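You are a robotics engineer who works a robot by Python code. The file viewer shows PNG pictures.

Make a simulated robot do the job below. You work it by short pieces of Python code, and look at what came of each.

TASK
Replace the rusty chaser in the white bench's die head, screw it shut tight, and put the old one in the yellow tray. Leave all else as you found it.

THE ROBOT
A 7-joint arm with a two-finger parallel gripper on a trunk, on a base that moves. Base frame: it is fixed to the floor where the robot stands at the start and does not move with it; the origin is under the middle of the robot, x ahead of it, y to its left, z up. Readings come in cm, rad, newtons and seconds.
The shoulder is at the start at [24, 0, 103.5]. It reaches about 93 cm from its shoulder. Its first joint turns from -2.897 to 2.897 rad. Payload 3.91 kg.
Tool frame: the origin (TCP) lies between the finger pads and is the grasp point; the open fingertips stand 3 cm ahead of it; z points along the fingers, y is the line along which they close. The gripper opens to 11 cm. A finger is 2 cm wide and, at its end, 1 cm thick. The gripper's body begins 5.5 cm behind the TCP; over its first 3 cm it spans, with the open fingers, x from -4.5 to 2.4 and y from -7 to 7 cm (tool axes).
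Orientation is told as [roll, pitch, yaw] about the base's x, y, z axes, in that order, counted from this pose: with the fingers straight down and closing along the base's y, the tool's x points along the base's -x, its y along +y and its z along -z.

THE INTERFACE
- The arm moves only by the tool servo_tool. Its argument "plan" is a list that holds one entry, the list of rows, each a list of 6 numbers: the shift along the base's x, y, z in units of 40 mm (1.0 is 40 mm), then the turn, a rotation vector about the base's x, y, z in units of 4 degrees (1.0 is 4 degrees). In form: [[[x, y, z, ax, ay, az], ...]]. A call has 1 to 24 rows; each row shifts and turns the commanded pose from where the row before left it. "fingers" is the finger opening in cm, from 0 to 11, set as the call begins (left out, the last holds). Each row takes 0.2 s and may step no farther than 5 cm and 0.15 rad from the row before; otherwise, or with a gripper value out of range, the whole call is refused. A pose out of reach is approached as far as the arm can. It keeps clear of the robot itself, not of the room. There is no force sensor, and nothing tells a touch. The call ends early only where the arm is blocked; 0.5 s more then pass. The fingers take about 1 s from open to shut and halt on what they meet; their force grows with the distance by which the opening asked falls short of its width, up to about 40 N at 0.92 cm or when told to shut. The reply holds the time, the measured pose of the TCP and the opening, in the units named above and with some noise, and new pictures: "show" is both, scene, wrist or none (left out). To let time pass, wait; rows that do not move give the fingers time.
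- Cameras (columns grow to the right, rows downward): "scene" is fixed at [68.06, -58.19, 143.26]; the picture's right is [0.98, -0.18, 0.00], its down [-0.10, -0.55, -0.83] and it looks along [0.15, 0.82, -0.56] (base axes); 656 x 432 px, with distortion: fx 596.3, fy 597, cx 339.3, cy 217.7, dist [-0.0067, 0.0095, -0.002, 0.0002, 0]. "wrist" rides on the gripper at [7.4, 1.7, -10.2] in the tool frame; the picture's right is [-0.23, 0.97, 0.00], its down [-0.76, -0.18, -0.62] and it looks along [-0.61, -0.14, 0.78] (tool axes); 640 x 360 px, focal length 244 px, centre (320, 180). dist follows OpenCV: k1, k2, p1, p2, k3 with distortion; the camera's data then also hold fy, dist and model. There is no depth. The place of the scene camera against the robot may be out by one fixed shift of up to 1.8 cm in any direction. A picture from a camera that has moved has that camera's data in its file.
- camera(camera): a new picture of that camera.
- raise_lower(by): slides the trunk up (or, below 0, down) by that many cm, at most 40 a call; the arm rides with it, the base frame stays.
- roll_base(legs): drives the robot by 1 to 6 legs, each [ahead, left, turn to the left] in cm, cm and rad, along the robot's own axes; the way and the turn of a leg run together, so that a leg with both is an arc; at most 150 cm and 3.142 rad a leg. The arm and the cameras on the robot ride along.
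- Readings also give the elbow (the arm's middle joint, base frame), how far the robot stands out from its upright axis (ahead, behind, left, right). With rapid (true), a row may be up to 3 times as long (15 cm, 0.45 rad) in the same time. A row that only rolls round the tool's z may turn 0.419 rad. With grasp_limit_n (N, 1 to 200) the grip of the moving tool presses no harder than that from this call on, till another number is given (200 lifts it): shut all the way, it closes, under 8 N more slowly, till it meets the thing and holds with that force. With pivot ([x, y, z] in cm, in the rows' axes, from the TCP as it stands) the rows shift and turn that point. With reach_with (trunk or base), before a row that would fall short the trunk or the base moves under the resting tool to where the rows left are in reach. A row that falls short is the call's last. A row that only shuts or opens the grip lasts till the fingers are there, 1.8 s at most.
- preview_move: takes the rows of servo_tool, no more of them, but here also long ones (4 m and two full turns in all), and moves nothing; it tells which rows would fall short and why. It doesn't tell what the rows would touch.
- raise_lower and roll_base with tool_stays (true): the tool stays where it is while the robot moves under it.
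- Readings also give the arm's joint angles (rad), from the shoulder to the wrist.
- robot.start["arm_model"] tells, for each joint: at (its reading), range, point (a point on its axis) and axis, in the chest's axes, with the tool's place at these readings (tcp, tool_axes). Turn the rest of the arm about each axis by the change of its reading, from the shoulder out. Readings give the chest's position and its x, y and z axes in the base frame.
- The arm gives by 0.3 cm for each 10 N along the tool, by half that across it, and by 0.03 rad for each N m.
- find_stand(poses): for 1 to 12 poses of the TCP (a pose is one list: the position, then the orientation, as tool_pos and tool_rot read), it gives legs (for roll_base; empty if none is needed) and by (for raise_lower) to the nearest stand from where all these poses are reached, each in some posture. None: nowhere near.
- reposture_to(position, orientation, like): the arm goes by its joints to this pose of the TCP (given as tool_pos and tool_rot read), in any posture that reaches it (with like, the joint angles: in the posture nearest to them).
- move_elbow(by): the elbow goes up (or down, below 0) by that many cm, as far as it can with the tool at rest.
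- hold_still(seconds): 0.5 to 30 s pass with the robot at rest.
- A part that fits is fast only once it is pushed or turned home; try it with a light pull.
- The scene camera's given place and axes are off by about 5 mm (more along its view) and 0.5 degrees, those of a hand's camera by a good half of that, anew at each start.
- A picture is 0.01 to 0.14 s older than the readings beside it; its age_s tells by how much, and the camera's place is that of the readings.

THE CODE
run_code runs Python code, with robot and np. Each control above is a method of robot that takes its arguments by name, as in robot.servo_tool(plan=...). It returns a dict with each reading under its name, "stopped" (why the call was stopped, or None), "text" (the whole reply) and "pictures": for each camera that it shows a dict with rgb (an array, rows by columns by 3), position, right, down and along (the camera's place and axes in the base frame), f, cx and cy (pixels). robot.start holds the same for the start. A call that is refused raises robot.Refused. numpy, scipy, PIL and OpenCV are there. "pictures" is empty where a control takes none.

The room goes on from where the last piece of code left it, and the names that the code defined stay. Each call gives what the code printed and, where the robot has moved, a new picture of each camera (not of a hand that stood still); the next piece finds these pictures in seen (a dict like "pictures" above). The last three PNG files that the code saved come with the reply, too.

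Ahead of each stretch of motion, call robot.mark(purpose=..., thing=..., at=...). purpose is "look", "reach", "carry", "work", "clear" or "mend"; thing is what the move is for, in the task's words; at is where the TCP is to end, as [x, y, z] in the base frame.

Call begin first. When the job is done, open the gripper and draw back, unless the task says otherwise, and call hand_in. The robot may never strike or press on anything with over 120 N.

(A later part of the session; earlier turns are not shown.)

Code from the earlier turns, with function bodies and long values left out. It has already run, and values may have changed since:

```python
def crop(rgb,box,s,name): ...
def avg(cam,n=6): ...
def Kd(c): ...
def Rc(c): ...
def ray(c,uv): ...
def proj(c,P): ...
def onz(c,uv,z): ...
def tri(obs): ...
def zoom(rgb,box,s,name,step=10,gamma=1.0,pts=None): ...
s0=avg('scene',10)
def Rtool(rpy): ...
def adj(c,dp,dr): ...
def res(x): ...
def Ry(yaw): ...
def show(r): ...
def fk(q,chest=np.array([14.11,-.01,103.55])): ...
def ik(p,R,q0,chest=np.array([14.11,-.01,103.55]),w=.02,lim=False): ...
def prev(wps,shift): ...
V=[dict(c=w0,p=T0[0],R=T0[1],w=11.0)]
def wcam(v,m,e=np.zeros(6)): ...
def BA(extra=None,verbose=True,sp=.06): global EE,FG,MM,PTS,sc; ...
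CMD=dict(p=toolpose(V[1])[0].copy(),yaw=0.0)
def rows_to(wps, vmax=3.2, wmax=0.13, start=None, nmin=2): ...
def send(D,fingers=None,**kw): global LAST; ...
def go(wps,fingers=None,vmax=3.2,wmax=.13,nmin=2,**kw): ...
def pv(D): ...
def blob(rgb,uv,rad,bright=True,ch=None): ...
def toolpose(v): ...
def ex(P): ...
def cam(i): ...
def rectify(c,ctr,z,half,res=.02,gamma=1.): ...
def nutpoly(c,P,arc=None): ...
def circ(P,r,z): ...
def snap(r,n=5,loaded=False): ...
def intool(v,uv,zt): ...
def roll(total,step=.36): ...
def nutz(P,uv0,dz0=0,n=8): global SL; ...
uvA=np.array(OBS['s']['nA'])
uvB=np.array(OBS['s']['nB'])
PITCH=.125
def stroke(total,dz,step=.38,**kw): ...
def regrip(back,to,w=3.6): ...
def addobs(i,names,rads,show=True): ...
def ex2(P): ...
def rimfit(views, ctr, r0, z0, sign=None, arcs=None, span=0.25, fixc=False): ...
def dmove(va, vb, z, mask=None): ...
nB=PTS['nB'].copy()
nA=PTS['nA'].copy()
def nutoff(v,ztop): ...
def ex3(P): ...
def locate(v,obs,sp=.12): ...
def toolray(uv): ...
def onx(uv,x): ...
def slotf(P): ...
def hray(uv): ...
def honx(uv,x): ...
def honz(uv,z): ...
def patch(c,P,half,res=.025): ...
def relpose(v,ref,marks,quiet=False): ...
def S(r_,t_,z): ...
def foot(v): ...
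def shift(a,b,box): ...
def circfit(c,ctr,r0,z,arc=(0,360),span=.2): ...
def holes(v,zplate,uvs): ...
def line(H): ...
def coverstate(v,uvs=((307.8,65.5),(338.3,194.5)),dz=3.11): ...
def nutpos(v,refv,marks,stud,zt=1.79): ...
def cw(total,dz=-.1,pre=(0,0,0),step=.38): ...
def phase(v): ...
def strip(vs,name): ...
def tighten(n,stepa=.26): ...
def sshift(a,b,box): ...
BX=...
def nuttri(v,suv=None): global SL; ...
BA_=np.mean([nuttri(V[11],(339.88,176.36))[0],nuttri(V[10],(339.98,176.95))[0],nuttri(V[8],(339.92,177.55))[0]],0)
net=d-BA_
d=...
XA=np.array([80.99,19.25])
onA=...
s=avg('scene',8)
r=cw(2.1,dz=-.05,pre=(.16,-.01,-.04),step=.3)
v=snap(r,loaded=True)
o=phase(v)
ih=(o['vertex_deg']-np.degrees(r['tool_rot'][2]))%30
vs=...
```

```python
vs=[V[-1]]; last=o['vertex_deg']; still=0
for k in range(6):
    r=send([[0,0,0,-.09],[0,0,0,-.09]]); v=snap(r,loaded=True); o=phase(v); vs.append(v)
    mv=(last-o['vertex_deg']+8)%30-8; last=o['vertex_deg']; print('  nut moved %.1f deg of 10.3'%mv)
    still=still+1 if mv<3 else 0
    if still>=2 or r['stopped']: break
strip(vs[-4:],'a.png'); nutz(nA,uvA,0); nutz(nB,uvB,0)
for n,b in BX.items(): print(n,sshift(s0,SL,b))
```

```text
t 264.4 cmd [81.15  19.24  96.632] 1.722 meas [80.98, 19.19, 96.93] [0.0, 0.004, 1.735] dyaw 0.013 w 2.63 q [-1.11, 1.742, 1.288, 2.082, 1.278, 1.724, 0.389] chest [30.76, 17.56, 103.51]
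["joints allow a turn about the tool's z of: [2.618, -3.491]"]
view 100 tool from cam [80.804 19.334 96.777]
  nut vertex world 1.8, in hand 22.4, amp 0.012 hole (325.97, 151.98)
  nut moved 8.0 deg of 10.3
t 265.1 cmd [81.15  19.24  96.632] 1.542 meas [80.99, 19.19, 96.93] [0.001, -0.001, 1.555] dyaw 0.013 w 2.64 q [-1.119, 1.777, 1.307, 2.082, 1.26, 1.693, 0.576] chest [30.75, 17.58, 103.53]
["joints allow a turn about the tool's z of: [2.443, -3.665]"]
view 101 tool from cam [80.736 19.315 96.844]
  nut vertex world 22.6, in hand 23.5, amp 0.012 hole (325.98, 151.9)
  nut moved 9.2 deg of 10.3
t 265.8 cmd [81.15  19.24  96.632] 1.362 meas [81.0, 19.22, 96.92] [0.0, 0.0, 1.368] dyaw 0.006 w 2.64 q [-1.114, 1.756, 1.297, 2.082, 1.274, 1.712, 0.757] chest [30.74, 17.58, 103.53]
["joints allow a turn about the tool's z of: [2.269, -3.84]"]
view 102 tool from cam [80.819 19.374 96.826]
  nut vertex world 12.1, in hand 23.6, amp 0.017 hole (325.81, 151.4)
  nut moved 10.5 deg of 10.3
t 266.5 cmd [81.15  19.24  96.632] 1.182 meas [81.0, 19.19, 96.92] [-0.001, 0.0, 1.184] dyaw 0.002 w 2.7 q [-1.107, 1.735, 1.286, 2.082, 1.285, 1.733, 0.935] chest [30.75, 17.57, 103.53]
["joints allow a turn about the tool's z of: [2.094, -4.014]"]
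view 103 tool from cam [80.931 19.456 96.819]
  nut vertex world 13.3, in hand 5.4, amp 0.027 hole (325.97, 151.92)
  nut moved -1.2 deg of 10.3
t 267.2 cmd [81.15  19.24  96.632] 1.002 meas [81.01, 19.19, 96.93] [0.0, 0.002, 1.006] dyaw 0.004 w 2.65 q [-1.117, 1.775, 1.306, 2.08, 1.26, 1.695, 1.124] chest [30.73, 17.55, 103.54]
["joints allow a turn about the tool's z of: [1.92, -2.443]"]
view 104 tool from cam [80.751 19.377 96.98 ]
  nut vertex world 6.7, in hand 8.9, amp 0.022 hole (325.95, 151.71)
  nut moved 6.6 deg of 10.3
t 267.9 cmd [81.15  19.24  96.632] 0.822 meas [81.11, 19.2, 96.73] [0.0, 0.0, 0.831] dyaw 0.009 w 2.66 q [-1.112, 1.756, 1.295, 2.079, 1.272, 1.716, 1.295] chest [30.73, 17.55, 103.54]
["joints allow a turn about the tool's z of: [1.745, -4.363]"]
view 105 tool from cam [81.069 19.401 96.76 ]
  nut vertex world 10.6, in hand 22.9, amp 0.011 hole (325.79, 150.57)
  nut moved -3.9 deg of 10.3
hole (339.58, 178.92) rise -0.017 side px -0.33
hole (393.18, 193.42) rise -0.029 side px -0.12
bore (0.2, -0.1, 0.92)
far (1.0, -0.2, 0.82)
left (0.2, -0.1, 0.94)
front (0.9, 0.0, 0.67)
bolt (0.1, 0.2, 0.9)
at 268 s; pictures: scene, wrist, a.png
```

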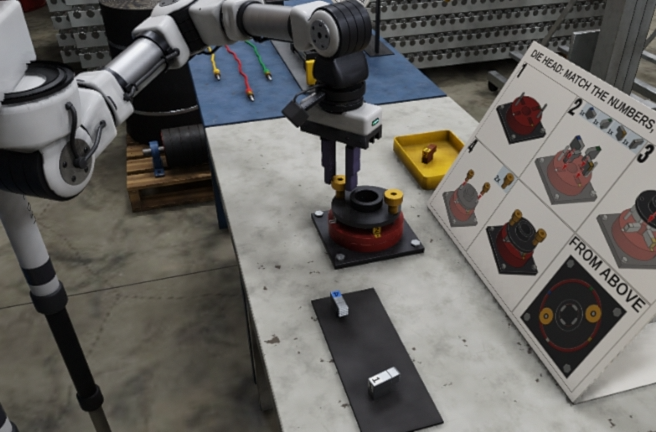

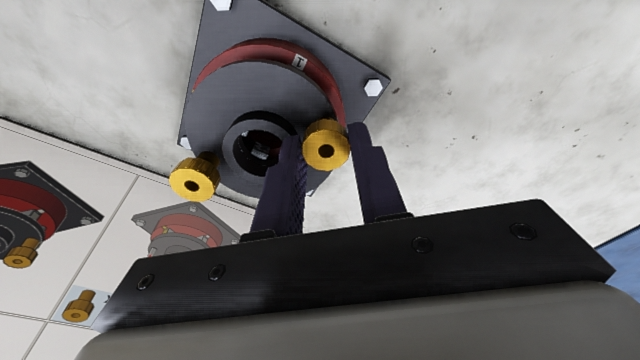

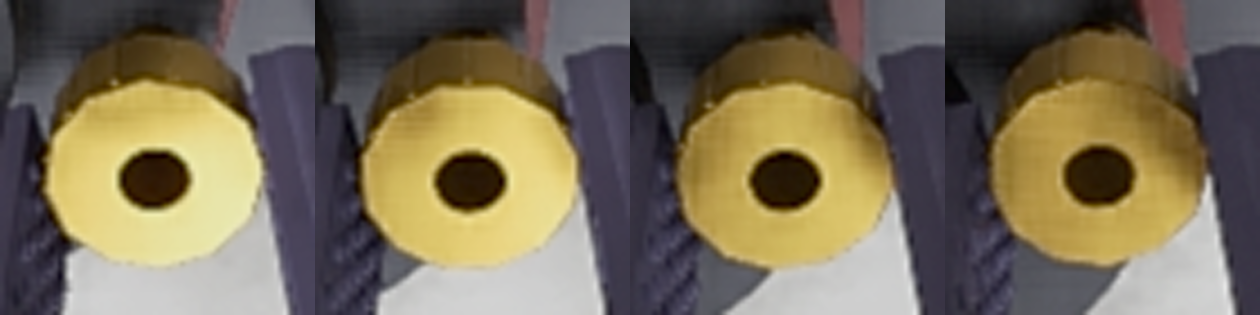

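```python
robot.mark(purpose='clear',thing='die head',at=[73,17,108])
r=send([[0,0,0,0],[0,0,.5,0],[0,0,1.2,0],[0,0,1.8,0]],fingers=4.2)
W=[((80,19,103.5),.7),((73,17,108),.1)]
D=rows_to(W,vmax=3); print(pv(D))
r=send(D,fingers=8); v=snap(r,loaded=True); sF=avg('scene',12)
nutz(nA,uvA,0,n=12); nutz(nB,uvB,0,n=12)
for n,b in {**BX,'spare4':(326,286,352,320),'spare1':(363,362,403,402),'mat':(305,294,320,308),'tray':(388,130,406,154),'card':(420,195,440,220)}.items(): print(n,sshift(s0,sF,b))
zoom(np.hstack([s0['rgb'][160:270,305:430],sF['rgb'][160:270,305:430]]),(0,0,250,110),5,'a.png',gamma=.65,step=0)
zoom(sF['rgb'],(280,110,490,432),3.2,'b.png',gamma=.8,step=0)
zoom(v['c']['rgb'],(200,40,500,230),4,'c.png',gamma=.65,step=0)
```

```text
t 269.6 cmd [ 81.15   19.24  100.132] 0.822 meas [81.01, 19.13, 100.05] [-0.001, -0.001, 0.813] dyaw -0.009 w 4.17 q [-1.1, 1.794, 1.234, 2.035, 1.215, 1.761, 1.321] chest [30.73, 17.54, 103.54]
["joints allow a turn about the tool's z of: [1.745, -2.094]"]
every row is in reach
t 271.8 cmd [ 73.  17. 108.] 0.1 meas [72.74, 17.08, 108.11] [0.002, 0.005, 0.092] dyaw -0.008 w 7.96 q [-1.161, 1.885, 0.974, 2.143, 0.96, 1.859, 1.878] chest [30.71, 17.57, 103.59]
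["joints allow a turn about the tool's z of: [1.222, -0.698]"]
view 106 tool from cam [ 72.79   17.158 108.269]
hole (339.91, 178.89) rise -0.012 side px -0.00
hole (393.21, 193.39) rise -0.024 side px -0.09
bore (0.1, -0.1, 0.98)
far (-0.1, -0.2, 0.97)
left (0.1, -0.1, 0.98)
front (-0.1, 0.0, 0.99)
bolt (0.0, 0.0, 1.0)
spare4 (0.0, 0.0, 1.0)
spare1 (0.0, 0.0, 1.0)
mat (0.0, 0.0, 1.0)
tray (0.0, 0.0, 0.99)
card (0.0, 0.0, 0.99)
at 272 s; pictures: scene, wrist, a.png, b.png, c.png
```

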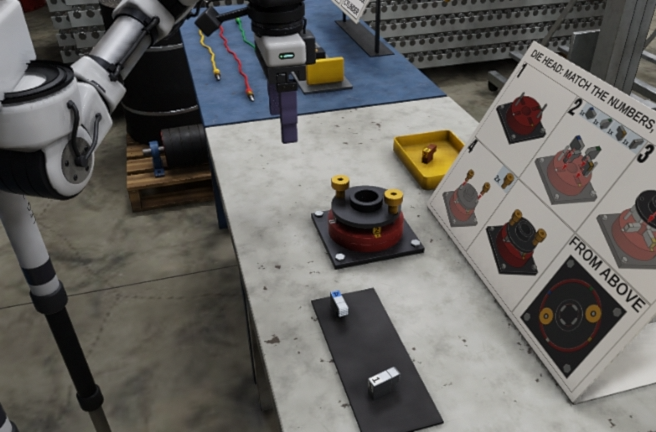

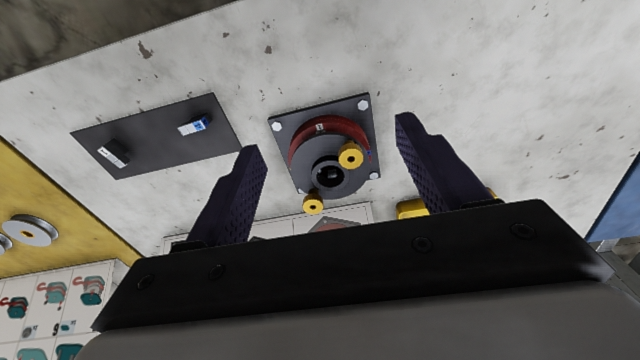

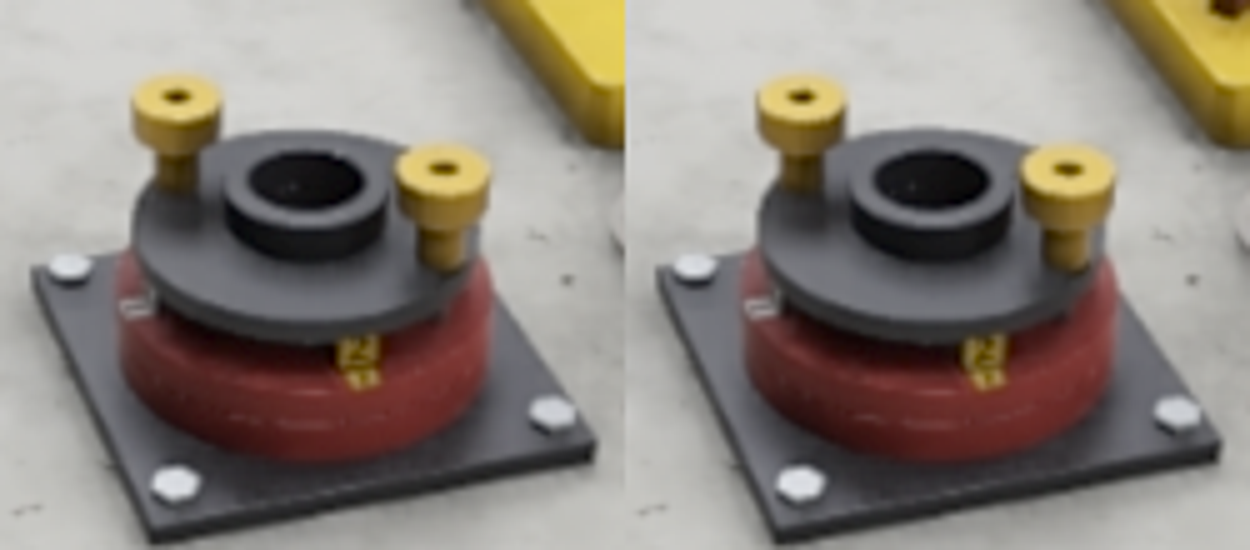

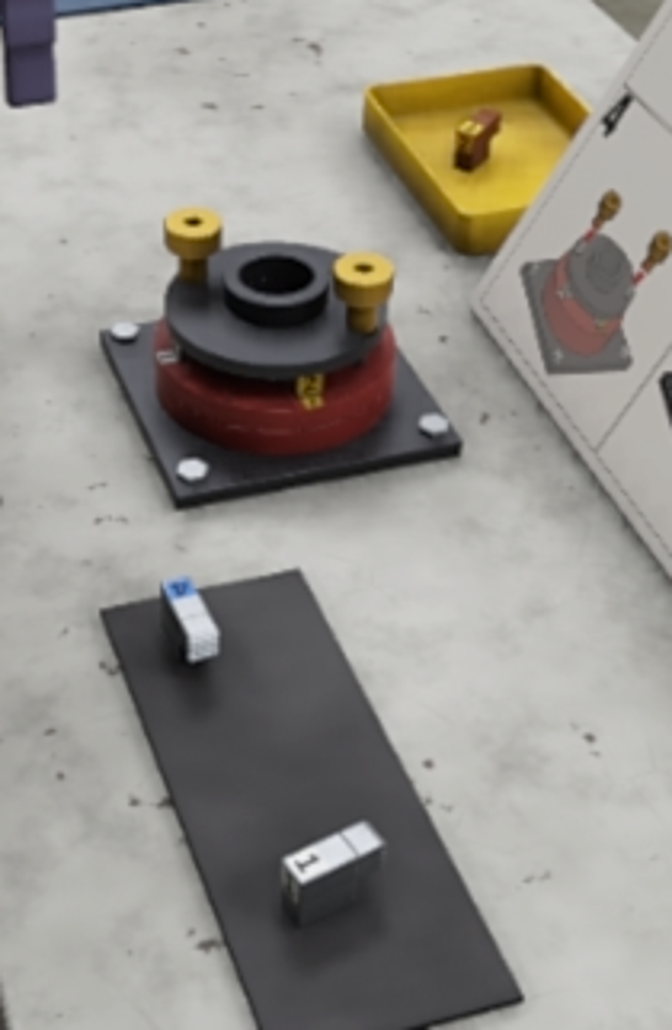

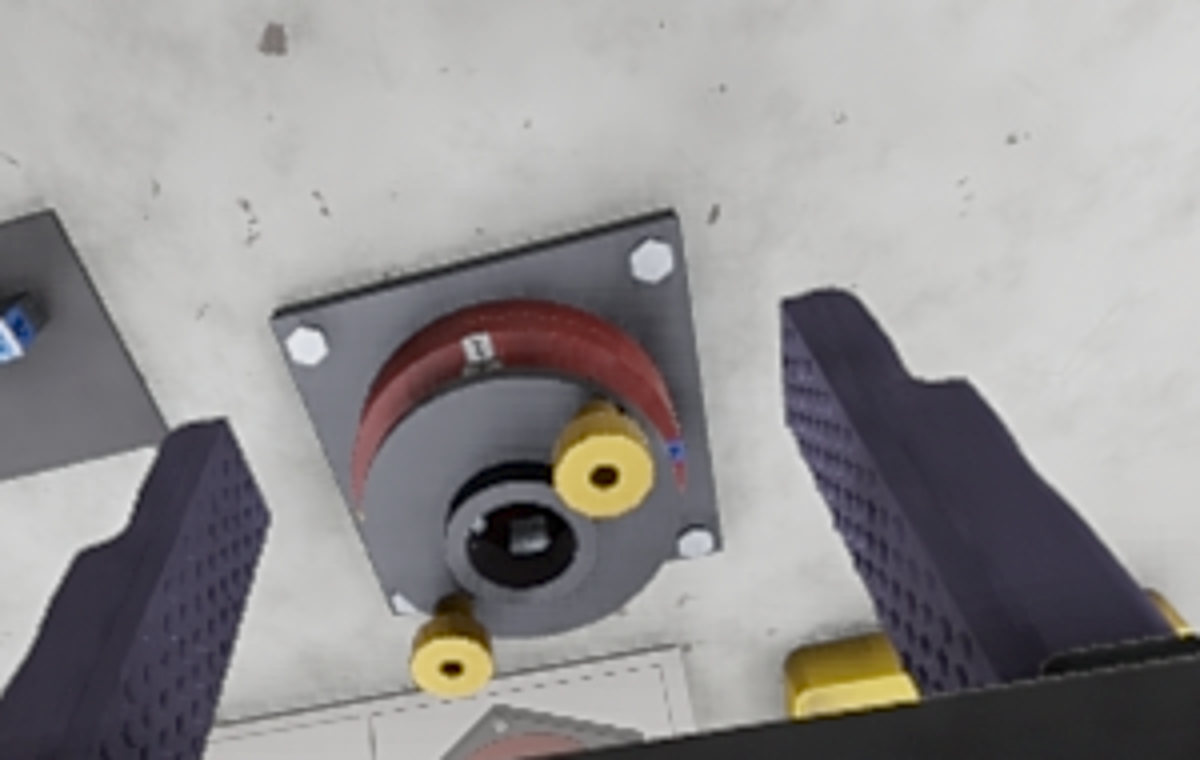

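Request:
hand_in()

```text
Handed in.
```

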